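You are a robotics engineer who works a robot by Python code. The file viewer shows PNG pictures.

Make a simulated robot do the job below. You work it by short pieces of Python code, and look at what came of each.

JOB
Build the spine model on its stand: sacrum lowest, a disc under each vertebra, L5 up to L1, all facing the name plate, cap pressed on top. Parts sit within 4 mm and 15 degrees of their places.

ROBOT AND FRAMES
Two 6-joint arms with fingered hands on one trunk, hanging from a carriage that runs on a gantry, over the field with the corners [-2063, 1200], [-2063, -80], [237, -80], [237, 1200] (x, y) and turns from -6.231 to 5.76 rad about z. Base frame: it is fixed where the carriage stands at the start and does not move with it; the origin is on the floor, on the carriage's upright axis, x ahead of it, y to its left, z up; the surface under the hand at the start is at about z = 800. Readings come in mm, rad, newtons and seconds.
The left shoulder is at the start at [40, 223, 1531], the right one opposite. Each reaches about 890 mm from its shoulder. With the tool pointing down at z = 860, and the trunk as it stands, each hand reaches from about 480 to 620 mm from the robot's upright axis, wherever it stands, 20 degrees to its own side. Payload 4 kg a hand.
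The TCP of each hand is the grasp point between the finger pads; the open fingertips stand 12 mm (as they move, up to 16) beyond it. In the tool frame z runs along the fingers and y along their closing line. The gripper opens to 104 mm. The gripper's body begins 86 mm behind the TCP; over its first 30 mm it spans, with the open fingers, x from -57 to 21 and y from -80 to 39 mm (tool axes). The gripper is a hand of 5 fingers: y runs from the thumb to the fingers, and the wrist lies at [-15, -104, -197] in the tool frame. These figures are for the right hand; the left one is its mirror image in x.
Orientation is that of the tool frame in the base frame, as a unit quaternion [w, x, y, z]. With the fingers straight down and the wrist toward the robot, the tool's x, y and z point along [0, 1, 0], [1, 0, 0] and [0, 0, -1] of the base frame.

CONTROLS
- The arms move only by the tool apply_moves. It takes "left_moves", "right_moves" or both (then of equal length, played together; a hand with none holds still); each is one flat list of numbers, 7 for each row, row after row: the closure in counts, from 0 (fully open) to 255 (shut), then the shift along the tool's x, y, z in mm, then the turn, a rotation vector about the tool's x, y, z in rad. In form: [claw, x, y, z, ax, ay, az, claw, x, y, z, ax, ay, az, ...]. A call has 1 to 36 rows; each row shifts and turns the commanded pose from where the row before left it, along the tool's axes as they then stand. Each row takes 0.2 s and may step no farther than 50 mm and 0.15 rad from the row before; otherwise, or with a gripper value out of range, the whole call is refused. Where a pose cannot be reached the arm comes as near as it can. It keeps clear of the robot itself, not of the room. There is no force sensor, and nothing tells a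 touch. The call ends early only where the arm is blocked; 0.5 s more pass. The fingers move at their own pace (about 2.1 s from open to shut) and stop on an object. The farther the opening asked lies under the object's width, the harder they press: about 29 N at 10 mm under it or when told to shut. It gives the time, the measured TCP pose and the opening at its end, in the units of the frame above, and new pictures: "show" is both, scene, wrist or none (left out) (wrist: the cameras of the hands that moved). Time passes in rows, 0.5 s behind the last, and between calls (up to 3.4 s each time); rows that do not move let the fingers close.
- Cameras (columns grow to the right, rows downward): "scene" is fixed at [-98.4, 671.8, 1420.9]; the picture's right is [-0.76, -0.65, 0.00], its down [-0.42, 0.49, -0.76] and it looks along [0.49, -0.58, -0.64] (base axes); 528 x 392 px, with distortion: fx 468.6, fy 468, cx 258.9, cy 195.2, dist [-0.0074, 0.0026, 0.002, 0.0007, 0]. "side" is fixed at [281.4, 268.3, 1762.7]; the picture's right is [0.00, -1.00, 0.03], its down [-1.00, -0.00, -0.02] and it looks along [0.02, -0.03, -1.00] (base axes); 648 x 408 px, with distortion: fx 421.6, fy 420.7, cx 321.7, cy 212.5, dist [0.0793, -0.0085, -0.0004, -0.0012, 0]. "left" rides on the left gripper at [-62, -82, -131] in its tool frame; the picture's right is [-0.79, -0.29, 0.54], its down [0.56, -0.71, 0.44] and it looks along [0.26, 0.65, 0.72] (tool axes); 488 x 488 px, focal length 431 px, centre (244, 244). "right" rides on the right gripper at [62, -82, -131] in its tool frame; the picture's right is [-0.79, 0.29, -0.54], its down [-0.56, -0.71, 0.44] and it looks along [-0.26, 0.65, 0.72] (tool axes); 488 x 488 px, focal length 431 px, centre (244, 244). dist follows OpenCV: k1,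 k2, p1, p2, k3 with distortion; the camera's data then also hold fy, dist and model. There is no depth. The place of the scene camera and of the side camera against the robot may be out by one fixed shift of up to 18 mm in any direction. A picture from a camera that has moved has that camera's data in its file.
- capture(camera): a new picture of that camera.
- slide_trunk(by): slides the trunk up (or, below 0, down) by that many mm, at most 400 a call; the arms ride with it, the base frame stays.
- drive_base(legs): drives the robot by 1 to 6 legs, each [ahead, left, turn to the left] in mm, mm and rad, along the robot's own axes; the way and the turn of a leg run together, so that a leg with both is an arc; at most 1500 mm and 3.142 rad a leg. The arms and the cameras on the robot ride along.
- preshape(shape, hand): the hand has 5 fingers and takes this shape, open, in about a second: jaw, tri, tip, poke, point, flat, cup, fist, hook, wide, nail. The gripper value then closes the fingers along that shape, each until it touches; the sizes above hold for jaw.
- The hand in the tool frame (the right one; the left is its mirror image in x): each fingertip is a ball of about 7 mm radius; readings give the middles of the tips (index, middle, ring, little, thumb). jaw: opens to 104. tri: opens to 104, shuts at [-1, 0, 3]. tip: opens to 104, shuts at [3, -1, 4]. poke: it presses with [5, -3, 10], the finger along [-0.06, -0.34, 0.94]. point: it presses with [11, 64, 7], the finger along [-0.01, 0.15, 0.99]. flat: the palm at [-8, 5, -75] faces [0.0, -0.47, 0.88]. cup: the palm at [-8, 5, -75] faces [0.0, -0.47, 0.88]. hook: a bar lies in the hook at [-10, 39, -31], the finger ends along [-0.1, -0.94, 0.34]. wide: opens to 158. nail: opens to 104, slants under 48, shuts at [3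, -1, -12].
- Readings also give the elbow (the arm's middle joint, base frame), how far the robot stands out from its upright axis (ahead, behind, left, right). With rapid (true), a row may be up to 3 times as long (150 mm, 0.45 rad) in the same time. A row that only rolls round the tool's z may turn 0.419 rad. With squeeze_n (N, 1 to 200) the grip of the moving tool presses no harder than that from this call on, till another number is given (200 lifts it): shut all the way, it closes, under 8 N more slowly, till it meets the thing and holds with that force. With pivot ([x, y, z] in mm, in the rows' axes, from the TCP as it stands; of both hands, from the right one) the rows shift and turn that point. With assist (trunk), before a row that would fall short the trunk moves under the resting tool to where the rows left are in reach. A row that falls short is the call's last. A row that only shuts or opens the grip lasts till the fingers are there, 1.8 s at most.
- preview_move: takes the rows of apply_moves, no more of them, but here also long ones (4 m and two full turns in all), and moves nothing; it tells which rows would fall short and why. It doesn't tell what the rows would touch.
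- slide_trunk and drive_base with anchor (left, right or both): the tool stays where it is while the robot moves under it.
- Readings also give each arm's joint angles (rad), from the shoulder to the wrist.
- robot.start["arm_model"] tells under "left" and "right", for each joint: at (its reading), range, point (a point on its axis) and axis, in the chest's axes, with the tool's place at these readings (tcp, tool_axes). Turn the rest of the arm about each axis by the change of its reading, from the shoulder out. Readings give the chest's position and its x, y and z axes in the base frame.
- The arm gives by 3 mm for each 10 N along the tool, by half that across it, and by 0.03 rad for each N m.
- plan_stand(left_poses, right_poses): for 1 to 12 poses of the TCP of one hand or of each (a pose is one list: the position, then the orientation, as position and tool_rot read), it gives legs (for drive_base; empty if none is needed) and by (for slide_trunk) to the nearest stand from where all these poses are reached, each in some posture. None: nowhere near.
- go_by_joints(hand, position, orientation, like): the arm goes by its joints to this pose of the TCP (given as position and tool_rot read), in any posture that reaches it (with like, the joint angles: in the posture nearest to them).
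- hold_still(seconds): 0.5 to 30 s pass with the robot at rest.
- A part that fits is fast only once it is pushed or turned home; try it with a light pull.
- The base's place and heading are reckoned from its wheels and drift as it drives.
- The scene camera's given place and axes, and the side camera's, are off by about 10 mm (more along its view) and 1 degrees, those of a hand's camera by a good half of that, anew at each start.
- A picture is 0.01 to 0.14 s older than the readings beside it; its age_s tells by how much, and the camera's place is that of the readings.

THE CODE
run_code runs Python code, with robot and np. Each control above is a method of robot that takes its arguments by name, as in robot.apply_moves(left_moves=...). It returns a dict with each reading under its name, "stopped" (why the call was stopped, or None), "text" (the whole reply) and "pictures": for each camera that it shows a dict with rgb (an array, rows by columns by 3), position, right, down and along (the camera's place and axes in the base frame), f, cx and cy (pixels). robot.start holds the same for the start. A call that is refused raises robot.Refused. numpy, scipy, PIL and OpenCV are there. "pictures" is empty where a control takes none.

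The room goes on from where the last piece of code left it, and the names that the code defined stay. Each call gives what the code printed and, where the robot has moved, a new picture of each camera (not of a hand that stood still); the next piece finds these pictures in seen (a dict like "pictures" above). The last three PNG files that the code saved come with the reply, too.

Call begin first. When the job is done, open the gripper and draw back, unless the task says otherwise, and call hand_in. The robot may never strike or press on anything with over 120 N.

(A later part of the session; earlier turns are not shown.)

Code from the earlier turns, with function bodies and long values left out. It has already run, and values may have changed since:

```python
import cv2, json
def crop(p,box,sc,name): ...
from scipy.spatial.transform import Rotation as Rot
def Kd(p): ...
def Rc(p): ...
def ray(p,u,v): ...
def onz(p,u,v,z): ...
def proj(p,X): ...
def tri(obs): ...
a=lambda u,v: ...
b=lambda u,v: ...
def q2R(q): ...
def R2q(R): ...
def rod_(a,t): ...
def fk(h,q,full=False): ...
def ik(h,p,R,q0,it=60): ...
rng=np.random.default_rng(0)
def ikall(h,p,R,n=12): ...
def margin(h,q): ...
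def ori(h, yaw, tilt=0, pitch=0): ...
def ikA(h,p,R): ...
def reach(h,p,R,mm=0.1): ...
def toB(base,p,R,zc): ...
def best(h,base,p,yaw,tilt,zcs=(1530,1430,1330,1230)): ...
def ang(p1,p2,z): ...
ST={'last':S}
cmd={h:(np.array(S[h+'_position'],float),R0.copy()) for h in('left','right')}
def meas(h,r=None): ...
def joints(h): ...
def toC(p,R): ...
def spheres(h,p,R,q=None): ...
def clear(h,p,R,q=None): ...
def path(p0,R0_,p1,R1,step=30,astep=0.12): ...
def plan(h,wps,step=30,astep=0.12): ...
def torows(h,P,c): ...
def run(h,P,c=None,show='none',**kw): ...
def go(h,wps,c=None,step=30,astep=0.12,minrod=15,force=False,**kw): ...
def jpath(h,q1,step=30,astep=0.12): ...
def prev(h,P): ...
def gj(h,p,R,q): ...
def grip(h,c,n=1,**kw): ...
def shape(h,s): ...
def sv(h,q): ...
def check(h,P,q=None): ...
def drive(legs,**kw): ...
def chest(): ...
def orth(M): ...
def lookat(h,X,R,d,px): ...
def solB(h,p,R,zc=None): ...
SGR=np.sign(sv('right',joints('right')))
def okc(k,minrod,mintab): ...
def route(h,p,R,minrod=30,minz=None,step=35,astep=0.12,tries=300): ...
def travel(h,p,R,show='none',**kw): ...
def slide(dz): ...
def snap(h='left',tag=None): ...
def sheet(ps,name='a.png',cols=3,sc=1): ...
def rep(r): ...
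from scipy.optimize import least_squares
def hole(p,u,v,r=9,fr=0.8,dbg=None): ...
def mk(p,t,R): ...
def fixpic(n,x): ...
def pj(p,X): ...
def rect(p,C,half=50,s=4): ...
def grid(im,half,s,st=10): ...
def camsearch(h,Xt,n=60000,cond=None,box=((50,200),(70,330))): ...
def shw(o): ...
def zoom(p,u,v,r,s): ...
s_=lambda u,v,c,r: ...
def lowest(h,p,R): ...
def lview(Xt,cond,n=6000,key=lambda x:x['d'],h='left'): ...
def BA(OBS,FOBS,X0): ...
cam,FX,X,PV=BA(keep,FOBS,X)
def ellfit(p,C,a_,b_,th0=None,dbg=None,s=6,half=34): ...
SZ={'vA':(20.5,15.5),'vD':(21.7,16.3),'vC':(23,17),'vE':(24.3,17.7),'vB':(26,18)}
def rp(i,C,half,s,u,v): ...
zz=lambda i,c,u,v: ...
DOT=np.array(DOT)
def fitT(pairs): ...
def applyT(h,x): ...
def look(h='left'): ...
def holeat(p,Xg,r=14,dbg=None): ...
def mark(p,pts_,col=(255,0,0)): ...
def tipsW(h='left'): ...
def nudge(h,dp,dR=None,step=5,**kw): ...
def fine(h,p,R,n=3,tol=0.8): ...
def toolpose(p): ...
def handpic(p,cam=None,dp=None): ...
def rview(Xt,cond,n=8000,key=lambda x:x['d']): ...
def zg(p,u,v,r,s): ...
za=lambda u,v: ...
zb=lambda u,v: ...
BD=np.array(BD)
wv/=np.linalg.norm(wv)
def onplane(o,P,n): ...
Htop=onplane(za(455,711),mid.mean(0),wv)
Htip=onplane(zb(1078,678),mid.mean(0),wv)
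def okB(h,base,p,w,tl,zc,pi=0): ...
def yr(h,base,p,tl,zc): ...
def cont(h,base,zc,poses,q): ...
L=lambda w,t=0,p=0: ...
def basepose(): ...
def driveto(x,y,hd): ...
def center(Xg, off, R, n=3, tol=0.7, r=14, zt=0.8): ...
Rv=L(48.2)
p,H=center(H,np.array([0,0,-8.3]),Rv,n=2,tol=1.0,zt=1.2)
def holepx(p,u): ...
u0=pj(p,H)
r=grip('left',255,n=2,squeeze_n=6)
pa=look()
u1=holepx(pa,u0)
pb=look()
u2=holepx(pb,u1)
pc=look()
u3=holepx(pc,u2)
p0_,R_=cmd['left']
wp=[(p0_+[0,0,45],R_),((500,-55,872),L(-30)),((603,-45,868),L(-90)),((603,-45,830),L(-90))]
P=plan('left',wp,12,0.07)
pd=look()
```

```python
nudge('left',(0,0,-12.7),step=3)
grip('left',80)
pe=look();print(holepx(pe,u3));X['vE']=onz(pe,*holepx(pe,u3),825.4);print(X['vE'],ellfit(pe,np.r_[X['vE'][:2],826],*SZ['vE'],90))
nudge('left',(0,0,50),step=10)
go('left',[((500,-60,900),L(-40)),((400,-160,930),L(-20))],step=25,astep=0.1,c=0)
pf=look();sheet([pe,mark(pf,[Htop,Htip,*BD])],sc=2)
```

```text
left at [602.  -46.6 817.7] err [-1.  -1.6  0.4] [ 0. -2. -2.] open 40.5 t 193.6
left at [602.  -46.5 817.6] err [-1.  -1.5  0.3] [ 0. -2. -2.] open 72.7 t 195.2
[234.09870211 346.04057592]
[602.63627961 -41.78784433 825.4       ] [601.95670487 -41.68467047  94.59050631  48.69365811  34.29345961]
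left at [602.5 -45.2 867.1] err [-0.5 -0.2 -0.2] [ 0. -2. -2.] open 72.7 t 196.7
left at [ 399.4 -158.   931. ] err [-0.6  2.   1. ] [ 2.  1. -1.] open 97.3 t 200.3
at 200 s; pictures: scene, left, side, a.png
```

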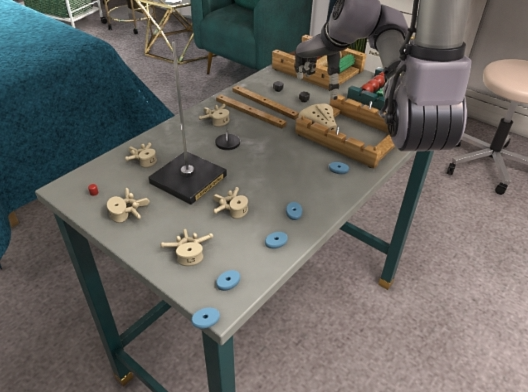

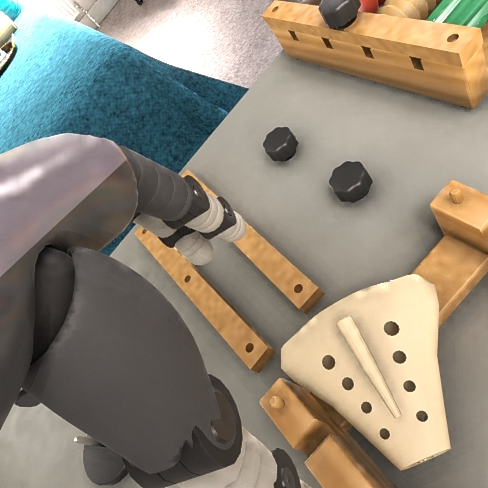

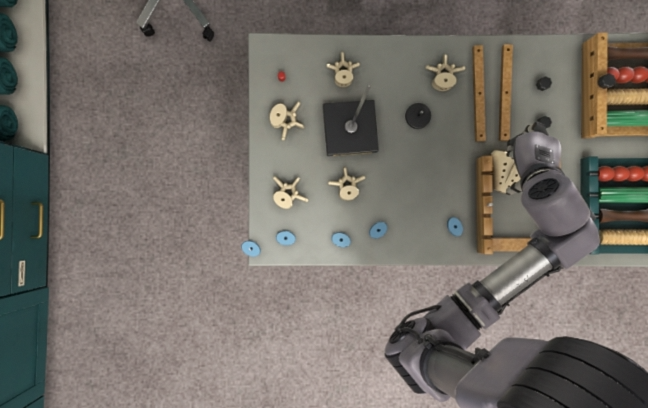

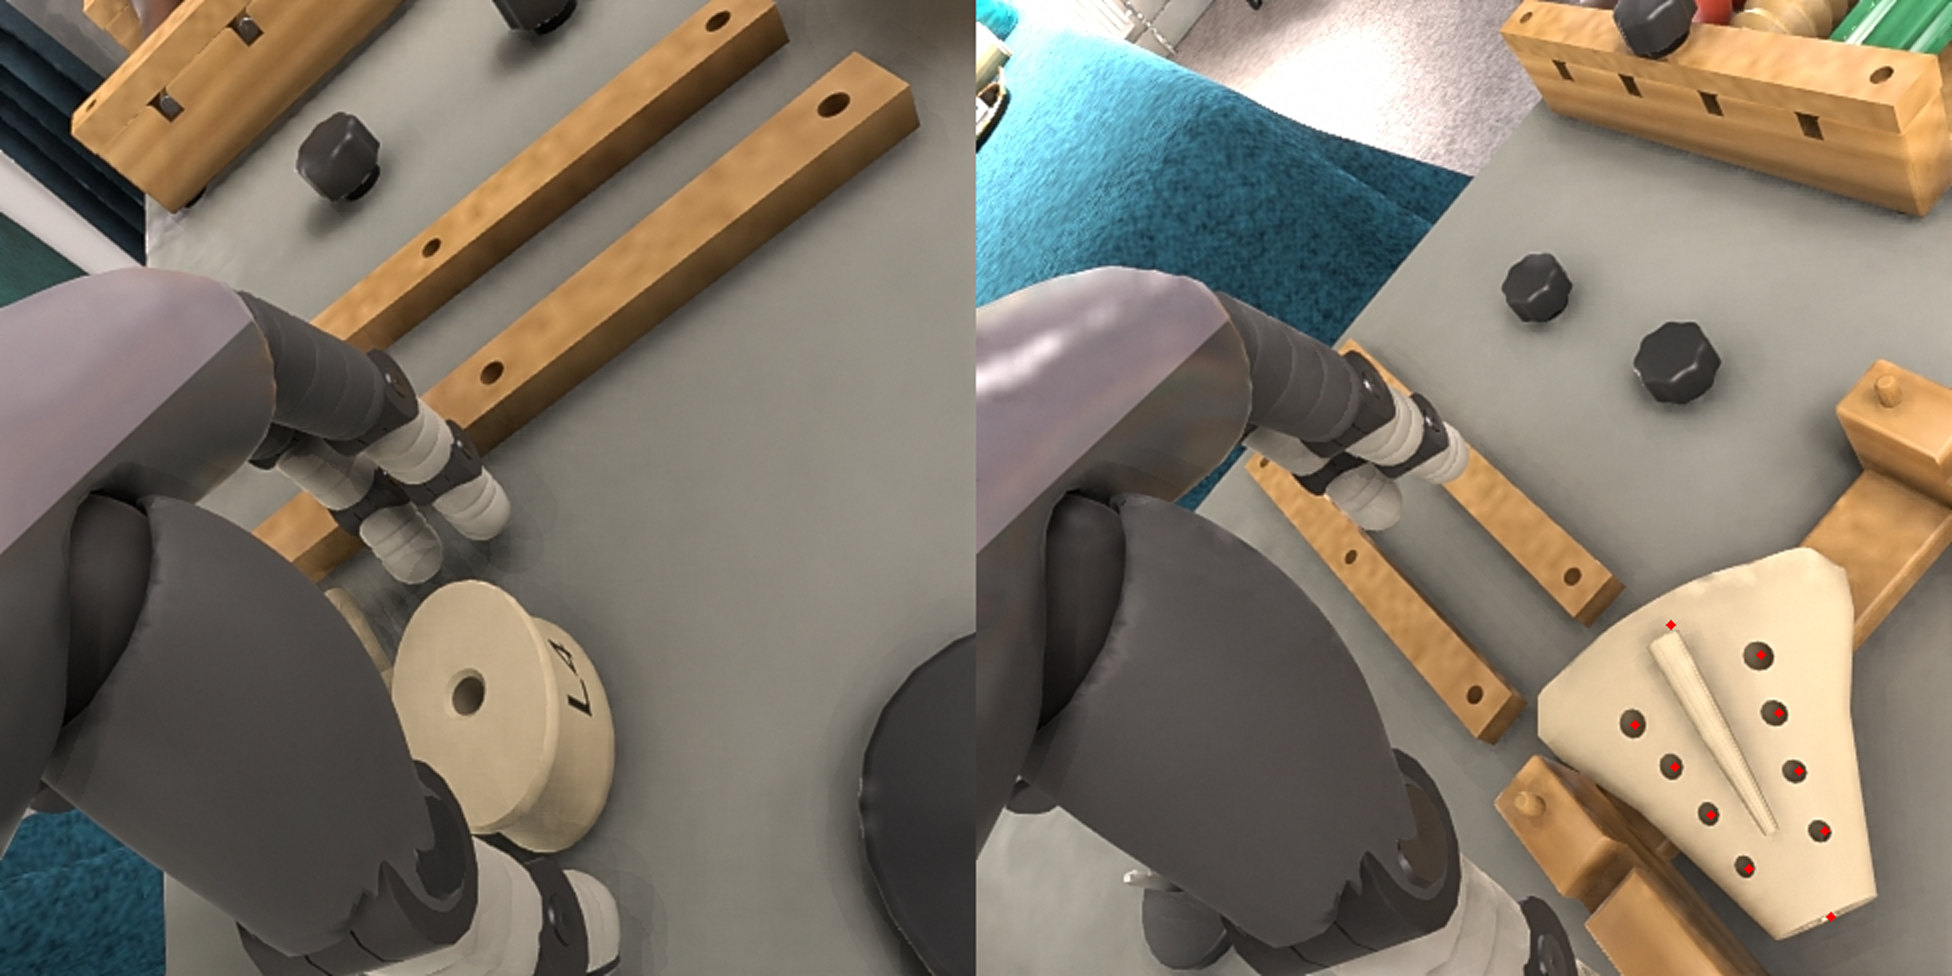

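```python
u_=(Htop-Htip)/np.linalg.norm(Htop-Htip);w_=wv-u_*(wv@u_);w_/=np.linalg.norm(w_);Ra=np.stack([w_,u_,np.cross(w_,u_)],1)
Cs=(Htop+Htip)/2+[0.3,0.7,0]
# sacrum model: origin at the top hole, x back, y, z up along the axis
Rsac=np.stack([np.cross(-w_,u_),-w_,u_],1);Osac=(Htop+Htip)/2+u_*42.5
BDm=(BD-Osac)@Rsac;print(BDm.round(1));DOTm=DOT-[476.6,-41.4,885];print(DOTm.round(1))
Ta=Cs-Ra@[0,0,3.5]+u_*2
P=plan('left',[(Ta+[0,0,70],Ra),(Ta+[0,0,32],Ra)],12,0.05);print(check('left',P),prev('left',P))
run('left',P)
p=look();print(toolpose(p)[0]-Ta,tipsW().round(1))
sheet([mark(p,[Htop,Htip,*BD,*tipsW()[[0,1,4]]])],sc=2)
sheet([zoom(robot.capture(camera='scene')['pictures']['scene'],325,100,50,8)],'b.png')
```

```text
[[ 16.5 -18.9 -26.8]
 [ 14.1 -15.  -40.7]
 [ 12.7 -12.1 -54.7]
 [ 11.1 -10.2 -68.8]
 [ 16.4  19.1 -26.8]
 [ 14.2  15.  -40.9]
 [ 12.7  12.  -54.8]
 [ 11.1  10.  -68.7]]
[[-15.3  19.4 -25.9]
 [-13.3  15.3 -40. ]
 [-12.4  12.5 -53.5]
 [-10.2   9.8 -68.7]
 [-15.1 -18.9 -26.5]
 [-13.3 -15.  -40.5]
 [-11.9 -12.  -54.4]
 [-11.3  -9.7 -67.5]]
{'err': 0.0, 'margin': 0.25, 'rod': 290, 'fing': 354, 'tab': 132, 'dq': 0.07, 'sv': 0.333, 'q': array([-0.28, -0.13,  1.72, -0.61, -0.86,  0.72])} every row is in reach
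left at [ 388.5 -178.9  868.2] err [-0.8  0.6  1.6] [2. 3. 1.] open 97.3 t 204.4
[-0.34464461  0.53509038 33.14565875] [[ 439.3 -208.9  868.6]
 [ 447.7 -190.1  869.6]
 [ 386.8 -153.   923.3]
 [ 388.1 -136.3  930.5]
 [ 332.6 -158.7  862.4]]
at 206 s; pictures: scene, left, side, a.png, b.png
```

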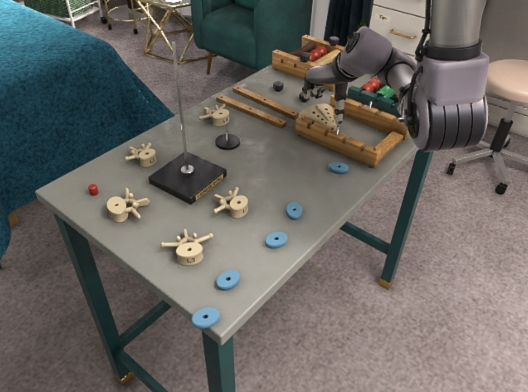

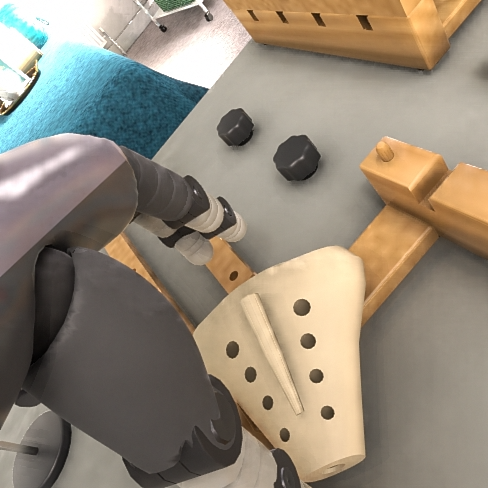

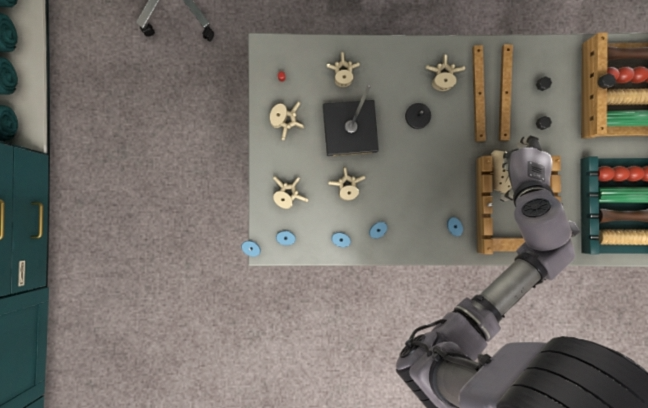

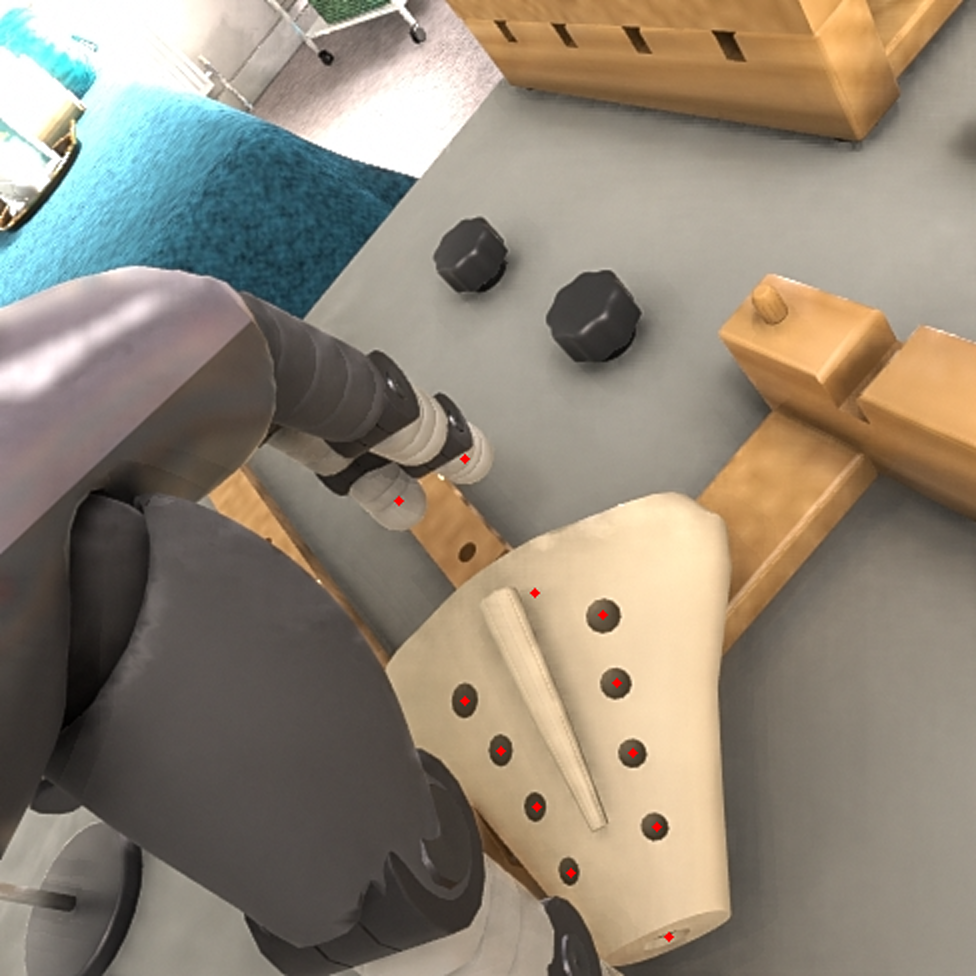

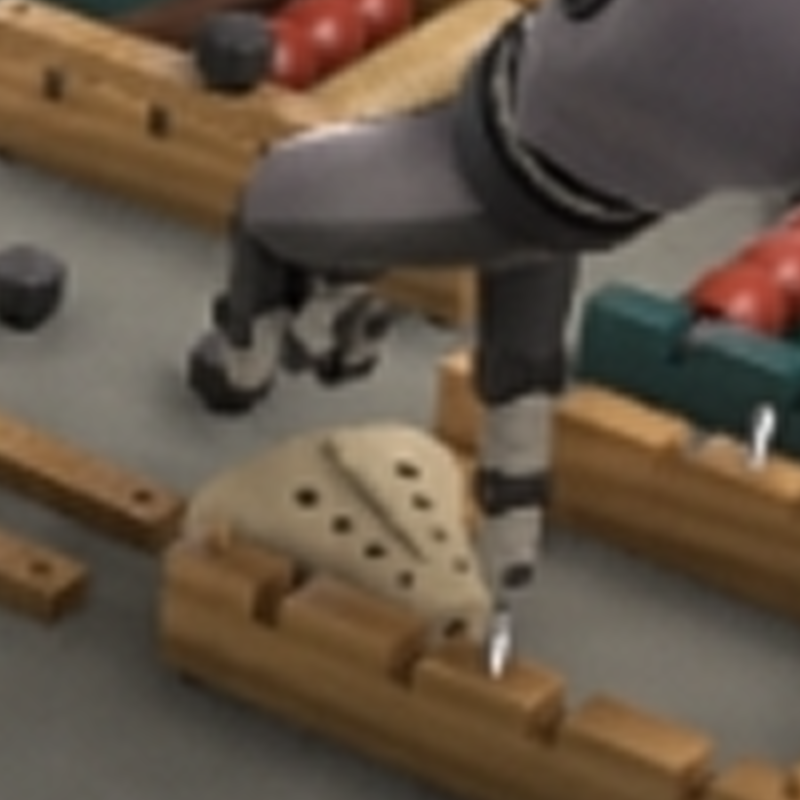

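```python
nudge('left',(0.3,-1,-18),step=5);p=look();print(toolpose(p)[0]-Ta)
e=Ta-toolpose(p)[0];nudge('left',e+[0,-0.5,0],step=5);p=look();print(toolpose(p)[0]-Ta,tipsW().round(1))
r=grip('left',255,n=2,squeeze_n=6);print(r['left_fingertips']);pa=look()
r=grip('left',255,n=2,squeeze_n=10);print(r['left_fingertips'])
nudge('left',(0,-1,10),step=3);pb=look()
ST['last']=robot.hold_still(seconds=3);pc=look()
sheet([mark(q,[Htop,Htip,*BD]) for q in (p,pa,pb,pc)],cols=2,sc=1.7)
```

```text
left at [ 388.1 -180.9  849.5] err [-1.5 -0.4  0.9] [2. 3. 1.] open 97.3 t 208.9
[-1.19465478 -1.81525605 14.8766465 ]
left at [ 390.3 -181.6  835.6] err [-0.5 -2.4  1.9] [2. 3. 1.] open 97.3 t 210.0
[ 1.39591944 -1.35763398  0.7196801 ] [[ 441.1 -211.6  836. ]
 [ 449.5 -192.8  837. ]
 [ 388.6 -155.7  890.7]
 [ 389.9 -139.   897.9]
 [ 334.4 -161.4  829.8]]
left at [ 390.3 -181.5  835.6] err [-0.5 -2.3  1.9] [2. 3. 1.] open 85.1 t 211.6
[[-9.5, 46.3, 3.6], [9.9, 46.2, 4.1], [25.8, -6.1, -54.8], [42.2, -10.0, -61.8], [0.3, -54.7, 2.7]]
left at [ 390.3 -181.7  835.4] err [-0.5 -2.5  1.7] [2. 3. 1.] open 84.0 t 212.4
[[-9.7, 43.7, 4.0], [9.8, 45.2, 4.6], [26.6, -7.4, -62.3], [41.6, -8.5, -68.1], [-0.2, -51.7, 4.1]]
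left at [ 389.5 -180.1  843.1] err [-1.3  0.1 -0.6] [2. 3. 1.] open 84.1 t 213.5
at 217 s; pictures: scene, left, side, a.png
```

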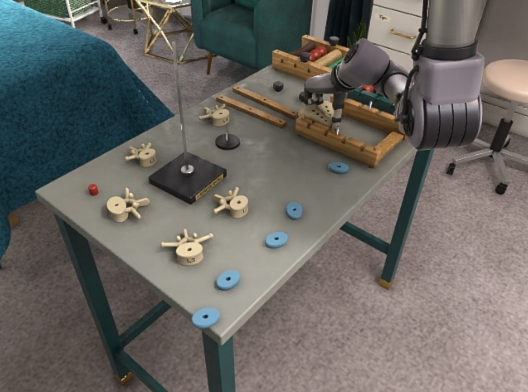

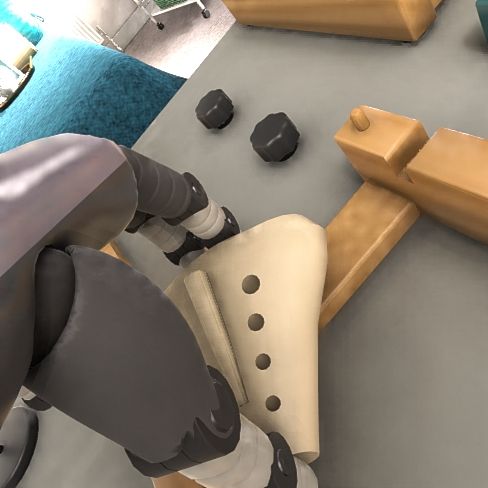

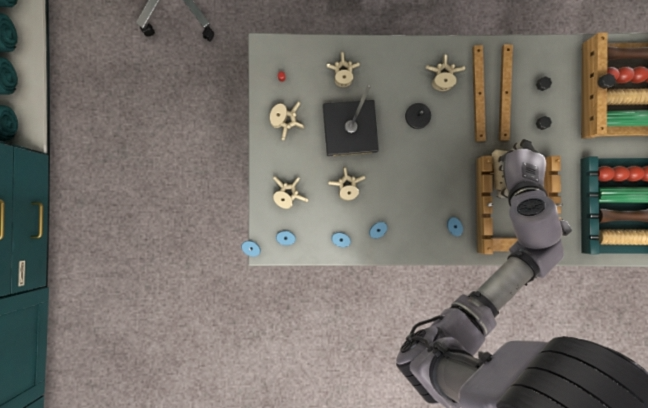

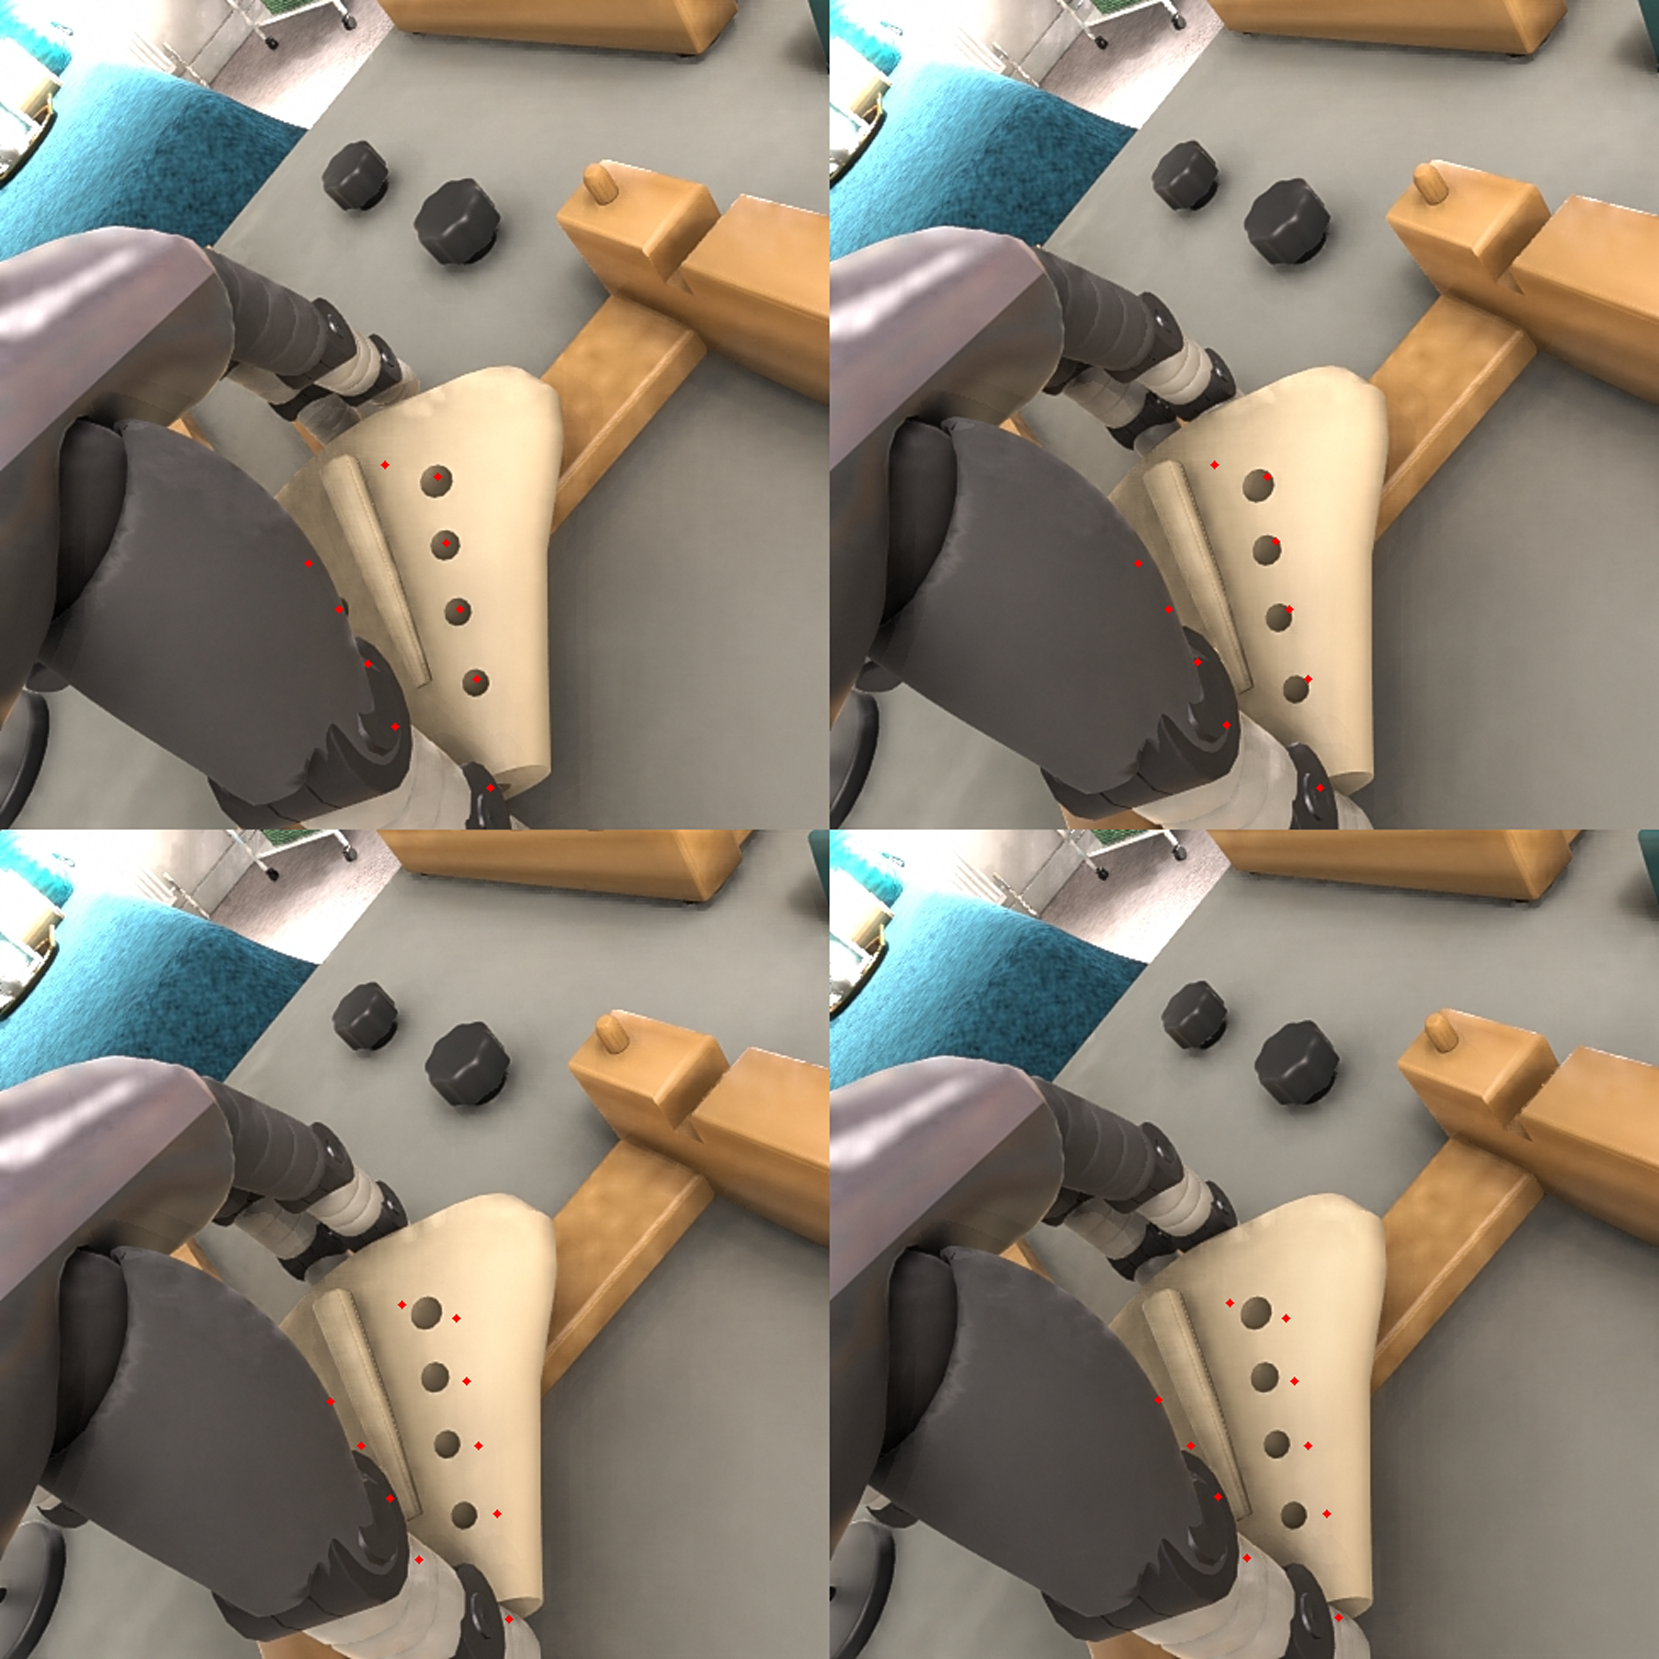

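```python
Rz=lambda d:Rot.from_euler('z',d,degrees=True).as_matrix()
p0_,R_=cmd['left'];R2=Rz(-135+20.2)@R_
wp=[(p0_+[0,-3,52],R_),((370,-70,893),Rz(-40)@R_),((353,-2,865),R2),((353,-2,830),R2)]
P=plan('left',wp,10,0.06);print(len(P),check('left',P),prev('left',P))
run('left',P)
pd=look();sheet([pc,pd],sc=1.5)
```

```text
44 {'err': 0.0, 'margin': 0.25, 'rod': 49, 'fing': 162, 'tab': 95, 'dq': 0.1, 'sv': 0.216, 'q': array([-0.46,  0.75,  1.7 ,  1.5 , -1.14, -1.71])} every row is in reach
left at [352.6  -2.  830.2] err [-0.4  0.   0.2] [-1.  0. -1.] open 83.7 t 226.1
at 226 s; pictures: scene, left, side, a.png
```

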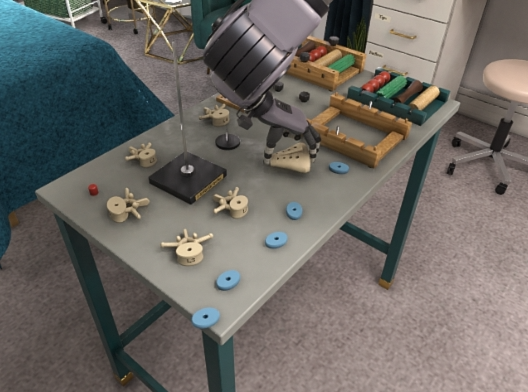

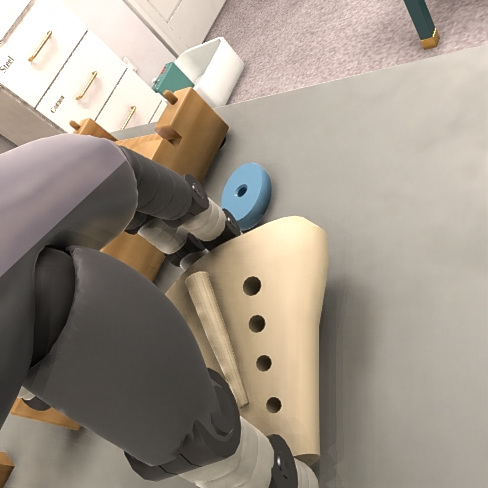

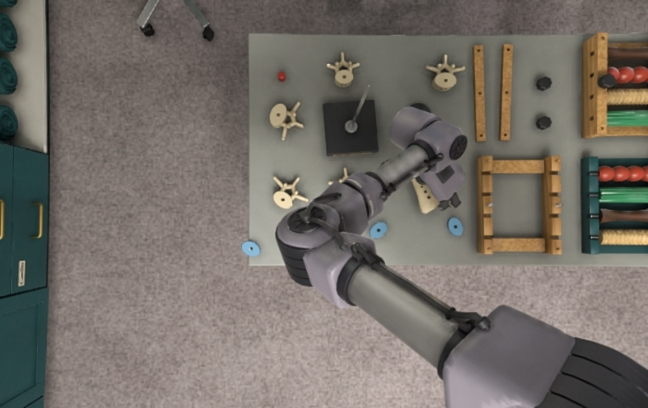

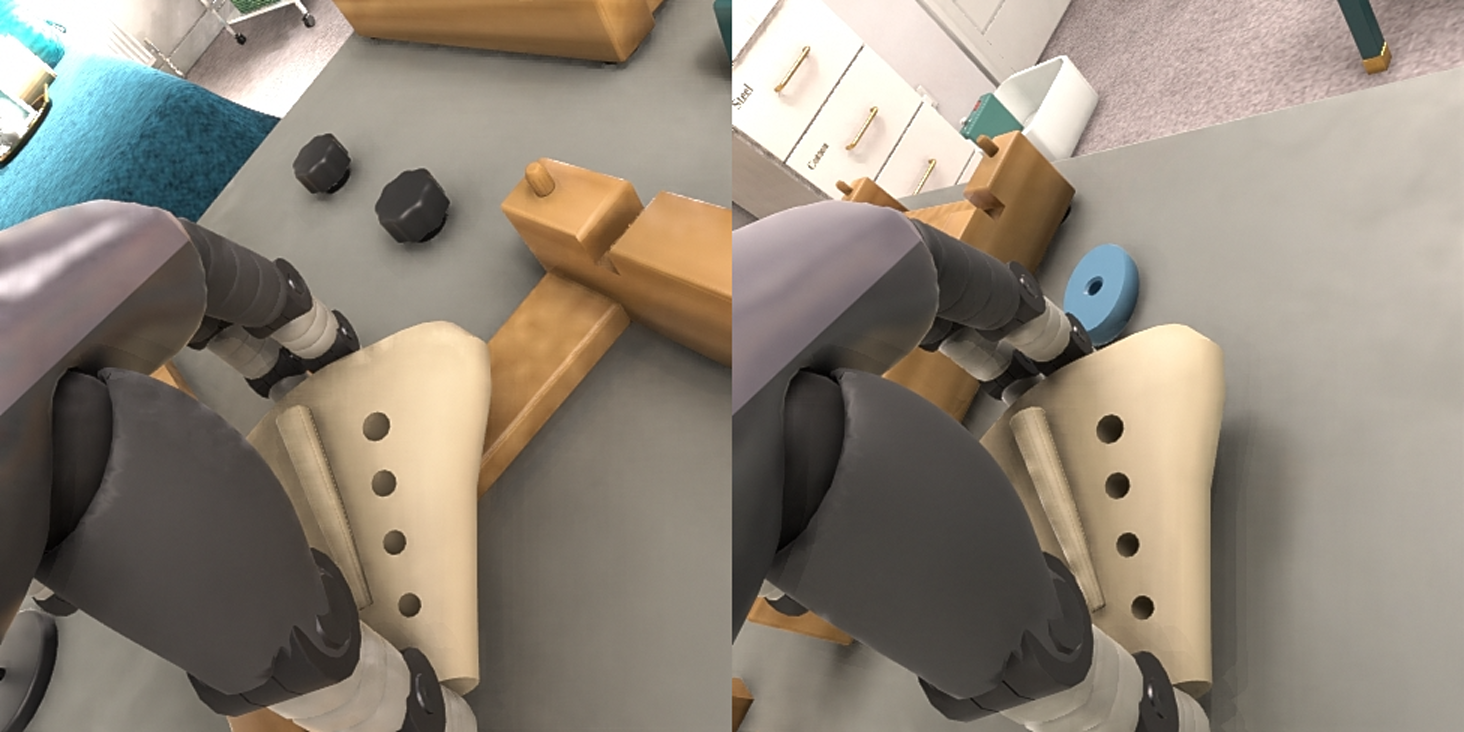

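```python
nudge('left',(0,0,-12),step=3)
grip('left',0,n=2)
nudge('left',(0,0,45),step=8);pa=look()
def sacfit(obs,O,R,prior=None):
    # obs: list of (pic, model point, (u,v))
    def f(x):
        Rr=Rot.from_rotvec(x[3:]).as_matrix()@R
        return np.r_[np.ravel([pj(p,O+x[:3]+Rr@m)-u for p,m,u in obs])/0.4,(x/prior if prior is not None else [])]
    s=least_squares(f,np.zeros(6),loss='soft_l1',x_scale=[1,1,1,.02,.02,.02]);cov=np.linalg.pinv(s.jac.T@s.jac)
    print('  fit res',np.abs(s.fun[:2*len(obs)]).max().round(1)*.4,'sd',np.sqrt(np.diag(cov)).round(3));return O+s.x[:3],Rot.from_rotvec(s.x[3:]).as_matrix()@R
BDm=np.array([[16.4,-19,-26.6],[14.1,-15,-40.6],[12.6,-12,-54.6],[11.1,-10,-68.6]]);BDm=np.vstack([BDm,BDm*[1,-1,1]])
t,Rt=toolpose(pa)
Rg=Rz(-135+20.2)@Rsac;Og=np.array([353,-2,814.2])+Rg[:,2]*38.5
go('left',[((340,10,900),L(-60))],step=20,astep=0.1);pb=look()
sheet([mark(q,[Og+Rg@m for m in BDm]) for q in (pa,pb)],sc=2)
```

```text
left at [353.1  -1.7 819.3] err [0.1 0.3 1.3] [-1.  0. -3.] open 84.2 t 227.4
left at [351.7  -1.5 818. ] err [-1.3  0.5  0. ] [-1.  0. -1.] open 100.9 t 229.1
left at [352.1  -1.6 861.6] err [-0.9  0.4 -1.4] [ 1.  1. -1.] open 100.9 t 230.7
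left at [339.2   9.2 899.3] err [-0.8 -0.8 -0.7] [2. 1. 2.] open 100.9 t 234.0
at 234 s; pictures: scene, left, side, a.png
```

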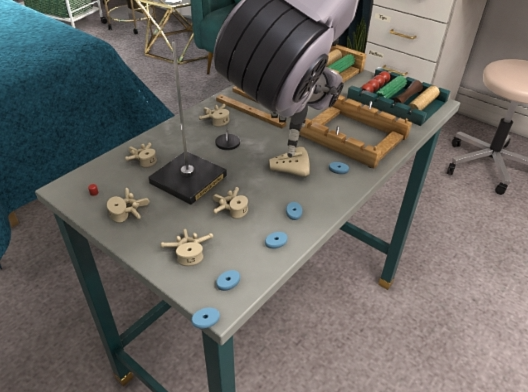

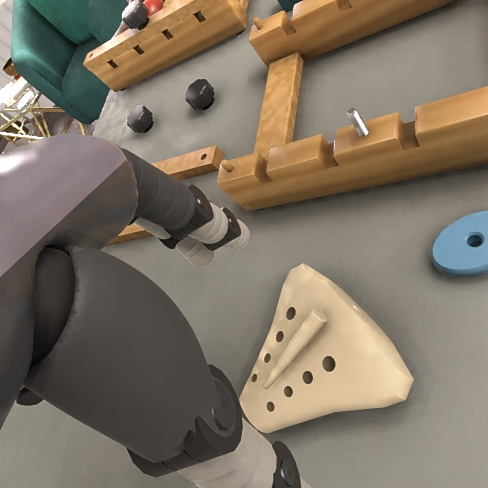

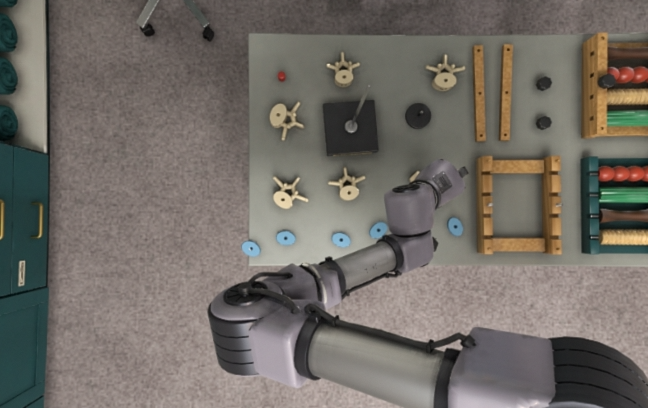

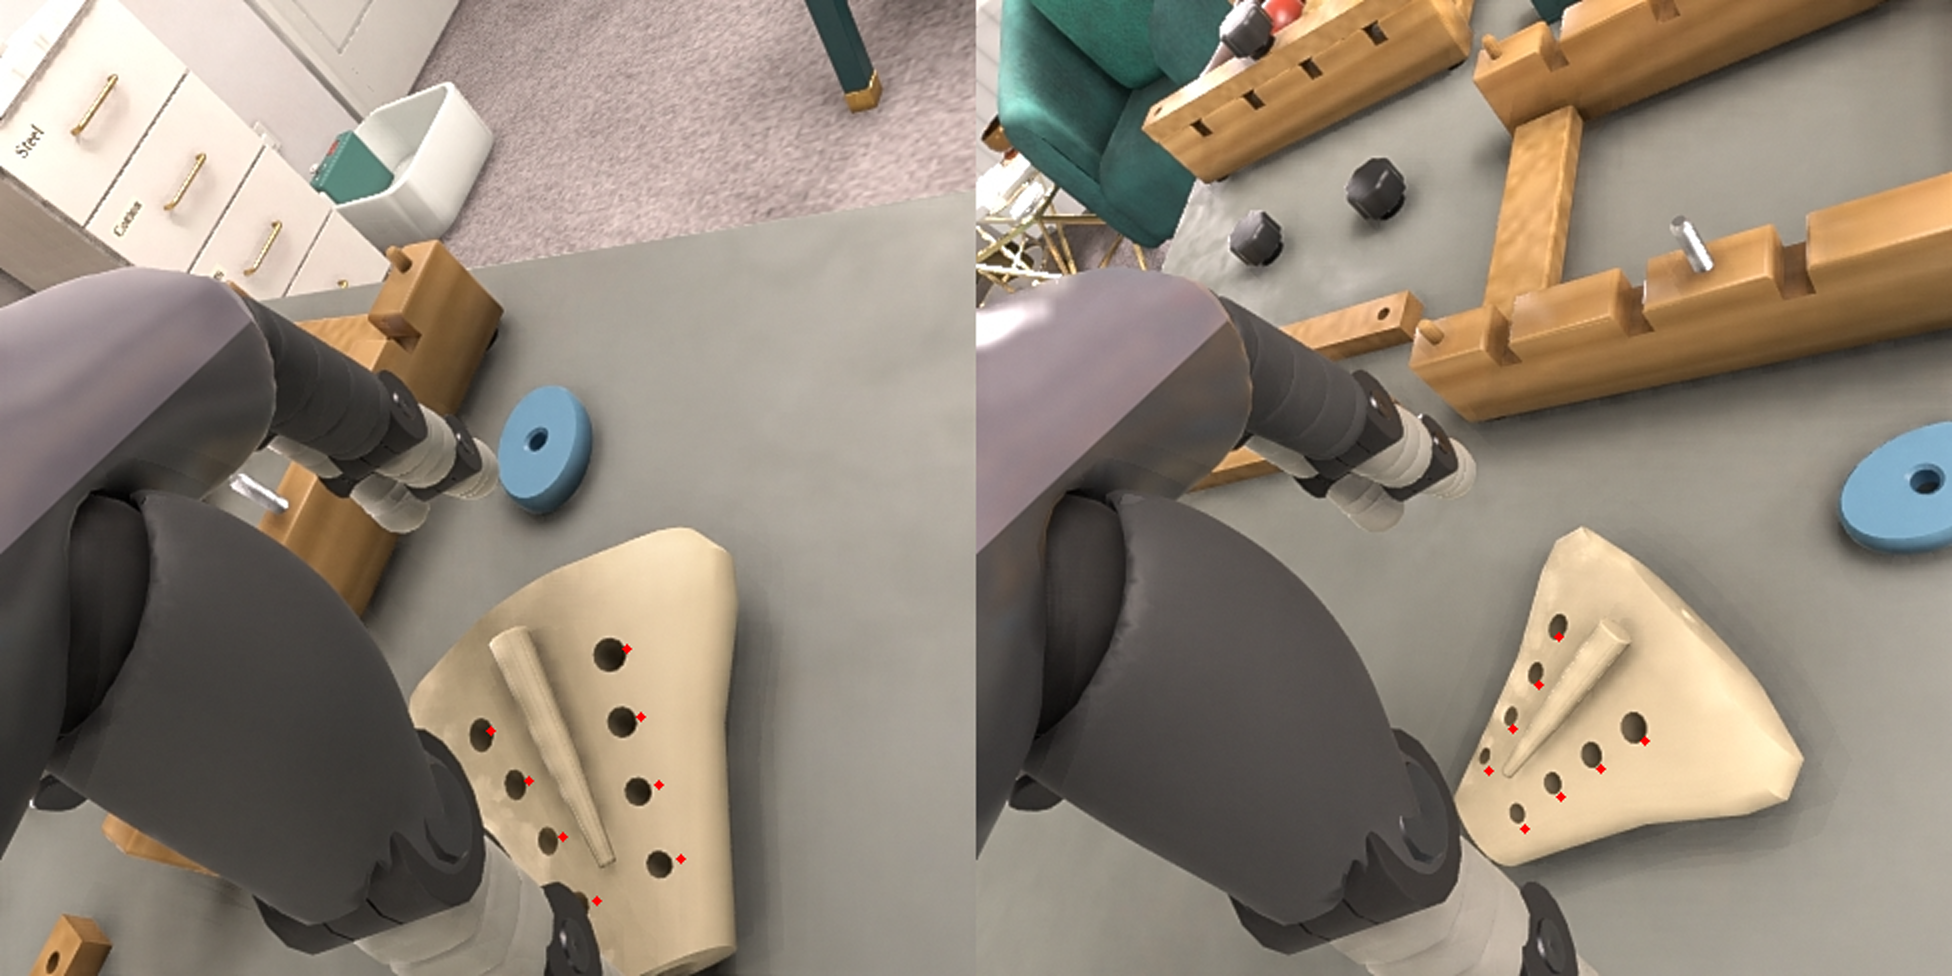

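```python
ua=[(481,734),(514,784),(547,841),None,(610,654),(621,721),(637,791),(659,863)]
ub=[(1557,626),(1535,673),(1511,716),(1484,756),(1633,727),(1591,755),(1552,783),(1517,812)]
obs=[(pa,m,np.array(u)/2-.25) for m,u in zip(BDm,ua) if u]+[(pb,m,(np.array(u)-[976,0])/2-.25) for m,u in zip(BDm,ub)]
Og,Rg=sacfit(obs,Og,Rg);print(Og.round(1),Rg.round(3))
def rectplane(p,O,ex,ey,xr,yr_,s=6):
    xs=np.arange(xr[0],xr[1],1/s);ys=np.arange(yr_[1],yr_[0],-1/s);xx,yy=np.meshgrid(xs,ys)
    W=O+xx[...,None]*ex+yy[...,None]*ey;Xc=(W-p['position'])@Rc(p);uv=(np.array([p['cx'],p['cy']])+p['f']*Xc[...,:2]/Xc[...,2:]).astype(np.float32)
    im=cv2.remap(p['rgb'],uv[...,0],uv[...,1],cv2.INTER_CUBIC)
    for x in range(xr[0],xr[1],10):
        for y in range(yr_[0],yr_[1]+1,10):cv2.circle(im,(int((x-xr[0])*s),int((yr_[1]-y)*s)),2 if x==0 or y==0 else 1,(255,0,0),-1)
    return im
sheet([rectplane(q,Og,Rg[:,1],Rg[:,2],(-60,60),(-90,10)) for q in (pa,pb)])
```

```text
fit res 0.5599999999999999 sd [0.167 0.165 0.378 0.007 0.007 0.003]
[326.5 -30.9 817.7] [[ 0.086 -0.685 -0.723]
 [ 0.028  0.727 -0.686]
 [ 0.996  0.039  0.082]]
at 234 s; pictures: a.png
```

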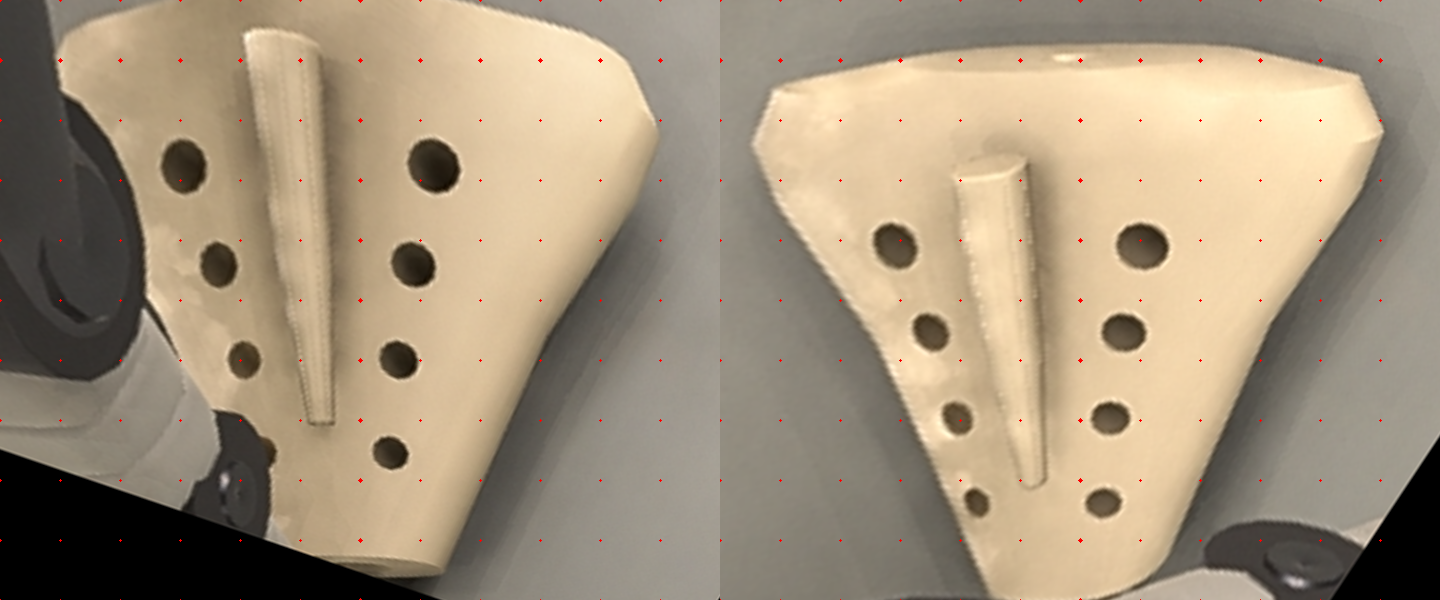

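```python
def holderT(g):
    c,s=np.cos(np.radians(g)),np.sin(np.radians(g));z=np.array([-c,s,0]);y=np.array([0,0,1.]);R=np.stack([np.cross(y,z),y,z],1)
    return np.array([0,0,-40.5])-3.5*z,R
def recvT(b,y=9,d=15.5):
    R=L(0,b);return np.array([2,y,-d])-R@[1,0,3.5],R
def okB2(h,base,p,R,zc,mm=0.2):
    return [q for q in ikA(h,*toB(base,p,R,zc)) if q[4]<0 and sv(h,q)*(1 if h=='left' else SGR)>0.12 and margin(h,q)>mm and q[1]>-0.08]
for b in (50,60,70):
    print(b,[(z,w,[q.round(1).tolist() for q in okB2('left',(-108,-60,-16),np.array([496,183,z]),L(w,b),1531,0.1)]) for w in (5,) for z in (1200,1100,1000,900)])
res=[];tH,RH=holderT(45);tV,RV=recvT(65)
for i in range(30000):
    Rs_=Rot.random(random_state=rng).as_matrix()
    if (Rs_@RV@[0,.6,.8])[1]>-0.3 or (Rs_@RH@[0,.6,.8])[1]<0.3 or (Rs_@RV@[0,.6,.8])[2]>0.2 or (Rs_@RH@[0,.6,.8])[2]>0.2:continue
    O=np.array([rng.uniform(350,620),rng.uniform(-60,60),rng.uniform(-640,-450)])
    a_=okB2('left',(0,0,0),O+Rs_@tV,Rs_@RV,0)
    if not a_:continue
    b_=okB2('right',(0,0,0),O+Rs_@tH,Rs_@RH,0)
    if not b_:continue
    res.append((min(margin('left',a_[0]),margin('right',b_[0])),O,Rs_,a_[0],b_[0]))
res.sort(key=lambda r:-r[0]);print(len(res))
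for r in res[:12]:print(round(r[0],2),r[1].round(),'top',r[2][:,2].round(2),'back',r[2][:,0].round(2),r[3].round(1),r[4].round(1))
```

```text
50 [(1200, 5, [[-0.2, 1.0, 1.9, 1.2, -0.6, 0.8]]), (1100, 5, [[-0.1, 0.8, 1.7, 1.3, -0.6, 0.4]]), (1000, 5, [[0.0, 0.6, 1.3, 1.5, -0.6, -0.0]]), (900, 5, [])]
60 [(1200, 5, [[-0.2, 1.0, 1.8, 1.6, -0.4, 0.6]]), (1100, 5, [[-0.1, 0.8, 1.5, 1.7, -0.6, 0.2]]), (1000, 5, [[0.1, 0.6, 1.1, 1.9, -0.7, -0.3]]), (900, 5, [])]
70 [(1200, 5, [[-0.2, 1.0, 1.7, 2.1, -0.5, 0.2]]), (1100, 5, [[-0.0, 0.8, 1.4, 2.1, -0.7, -0.1]]), (1000, 5, [[0.2, 0.6, 0.8, 2.2, -0.9, -0.5]]), (900, 5, [])]
41
0.4 [ 443.   11. -527.] top [ 0.91  0.31 -0.27] back [-0.13 -0.41 -0.9 ] [ 0.3  0.   0.9  1.3 -1.6  1.3] [ 0.2  0.   0.7  2.  -1.3 -0.2]
0.4 [ 357.   -2. -462.] top [0.69 0.46 0.55] back [ 0.71 -0.55 -0.44] [ 0.   0.   1.2  1.7 -1.5  0.3] [ 0.   0.1  1.3  1.8 -1.6 -0.9]
0.4 [ 383.   25. -551.] top [ 0.72  0.46 -0.52] back [-0.25 -0.52 -0.81] [ 0.   0.   1.2  1.5 -1.5  1.6] [ 0.1 -0.   1.   1.7 -1.4  0.2]
0.39 [ 418.   37. -466.] top [0.76 0.46 0.47] back [ 0.65 -0.55 -0.52] [ 0.2  0.1  1.   1.7 -1.5  0.4] [ 0.2 -0.   1.   1.8 -1.5 -0.8]
0.39 [ 421.   33. -474.] top [0.74 0.57 0.37] back [ 0.66 -0.49 -0.56] [ 0.1  0.1  1.   1.8 -1.4  0.4] [ 0.3 -0.   0.9  1.7 -1.6 -0.8]
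0.39 [ 399.   38. -484.] top [0.82 0.56 0.12] back [ 0.45 -0.49 -0.75] [-0.   0.1  1.3  1.7 -1.3  0.9] [ 0.2 -0.   1.   1.7 -1.6 -0.4]
0.38 [ 515.   -0. -455.] top [ 0.25  0.3  -0.92] back [-0.65 -0.65 -0.39] [ 0.3  0.   1.1  1.6 -1.5  2.4] [ 0.3 -0.   1.4  1.2 -1.5  1.4]
0.38 [ 379.   -3. -599.] top [-0.15  0.29 -0.95] back [-0.6  -0.79 -0.15] [-0.  -0.   1.1  1.7 -1.3  2.4] [ 0.3 -0.   0.9  1.2 -1.6  1.3]
0.37 [ 368.   29. -486.] top [ 0.19  0.59 -0.78] back [-0.52 -0.62 -0.59] [-0.3 -0.   1.9  1.3 -1.3  2.5] [ 0.  -0.   1.4  1.5 -1.6  1.1]
0.37 [ 484.  -20. -471.] top [ 0.45  0.25 -0.86] back [-0.51 -0.72 -0.47] [ 0.2 -0.   1.   1.7 -1.5  2. ] [ 0.2  0.   1.5  1.2 -1.5  1.2]
0.36 [ 423.  -11. -467.] top [ 0.82  0.56 -0.13] back [ 0.34 -0.65 -0.68] [ 0.1 -0.   1.1  1.8 -1.4  0.9] [ 0.1  0.1  1.3  1.5 -1.5 -0. ]
0.36 [ 424.    8. -535.] top [ 0.35  0.54 -0.77] back [-0.31 -0.71 -0.64] [-0.1 -0.   1.4  1.6 -1.2  2. ] [ 0.4  0.   0.8  1.4 -1.6  0.6]
at 234 s; pictures: none, as the robot has not moved
```

```python
TH=Og+Rg@tH;RHw=Rg@RH;print(TH.round(1),RHw.round(2),'cam z',(TH+RHw@[62,-82,-131]).round())
for c,r_ in spheres('right',TH,RHw):print(c.round(),r_,round(c[2]-r_-800))
out=[]
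for bx in (-150,-100,-50,0,50,100):
  for by in (200,300,400,500):
    for hd in (-45,-30,-15,0):
      for zc in (1500,1430,1380):
        a_=okB2('right',(bx,by,hd),TH,RHw,zc);b_=okB2('right',(bx,by,hd),TH+[0,0,100],RHw,zc)
        if a_ and b_:out.append((round(min(margin('right',a_[0]),margin('right',b_[0]),abs(sv('right',a_[0]))*2,abs(sv('right',b_[0]))*2),2),bx,by,hd,zc,a_[0].round(2),b_[0].round(2)))
out.sort(key=lambda r:-r[0])
for o in out[:12]:print(o)
```

```text
[357.7  -4.9 816.7] [[ 0.42 -0.72 -0.55]
 [-0.53 -0.69  0.49]
 [-0.73  0.08 -0.68]] cam z [515. -47. 853.]
[515. -47. 853.] 24 29
[510. -39. 876.] 14 62
[534. -23. 953.] 55 98
[480. -26. 924.] 42 82
[425. -38. 886.] 28 58
[414. -25. 905.] 28 77
[453. -16. 887.] 28 59
[442.  -3. 905.] 28 77
[394. -57. 883.] 26 57
[381. -41. 904.] 26 78
at 234 s; pictures: none, as the robot has not moved
```

```python
for base in ((-108,-60,25),(-108,-60,35),(-108,-60,45),(-108,100,10),(-108,200,0)):
  for zc in (1500,1430):
    s=''
    for psi in range(-120,121,15):
        Rr=Rz(psi+136.5)@RHw;T=np.array([370,20,817.])
        a_=okB2('right',base,T,Rr,zc,0.15);b_=okB2('right',base,T+[0,0,100],Rr,zc,0.15)
        if a_ and b_:s+=f' {psi}({min(abs(sv("right",a_[0])),abs(sv("right",b_[0]))):.2f})'
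    print(base,zc,s)
```

```text
(-108, -60, 25) 1500  120(0.22)
(-108, -60, 25) 1430  120(0.32)
(-108, -60, 35) 1500  105(0.16) 120(0.21)
(-108, -60, 35) 1430  105(0.24) 120(0.27)
(-108, -60, 45) 1500  120(0.17)
(-108, -60, 45) 1430  90(0.13) 105(0.18) 120(0.20)
(-108, 100, 10) 1500  90(0.20) 105(0.22)
(-108, 100, 10) 1430  90(0.28) 105(0.31) 120(0.32)
(-108, 200, 0) 1500  75(0.17) 90(0.20)
(-108, 200, 0) 1430  75(0.26) 90(0.29) 105(0.31) 120(0.27)
at 234 s; pictures: none, as the robot has not moved
```

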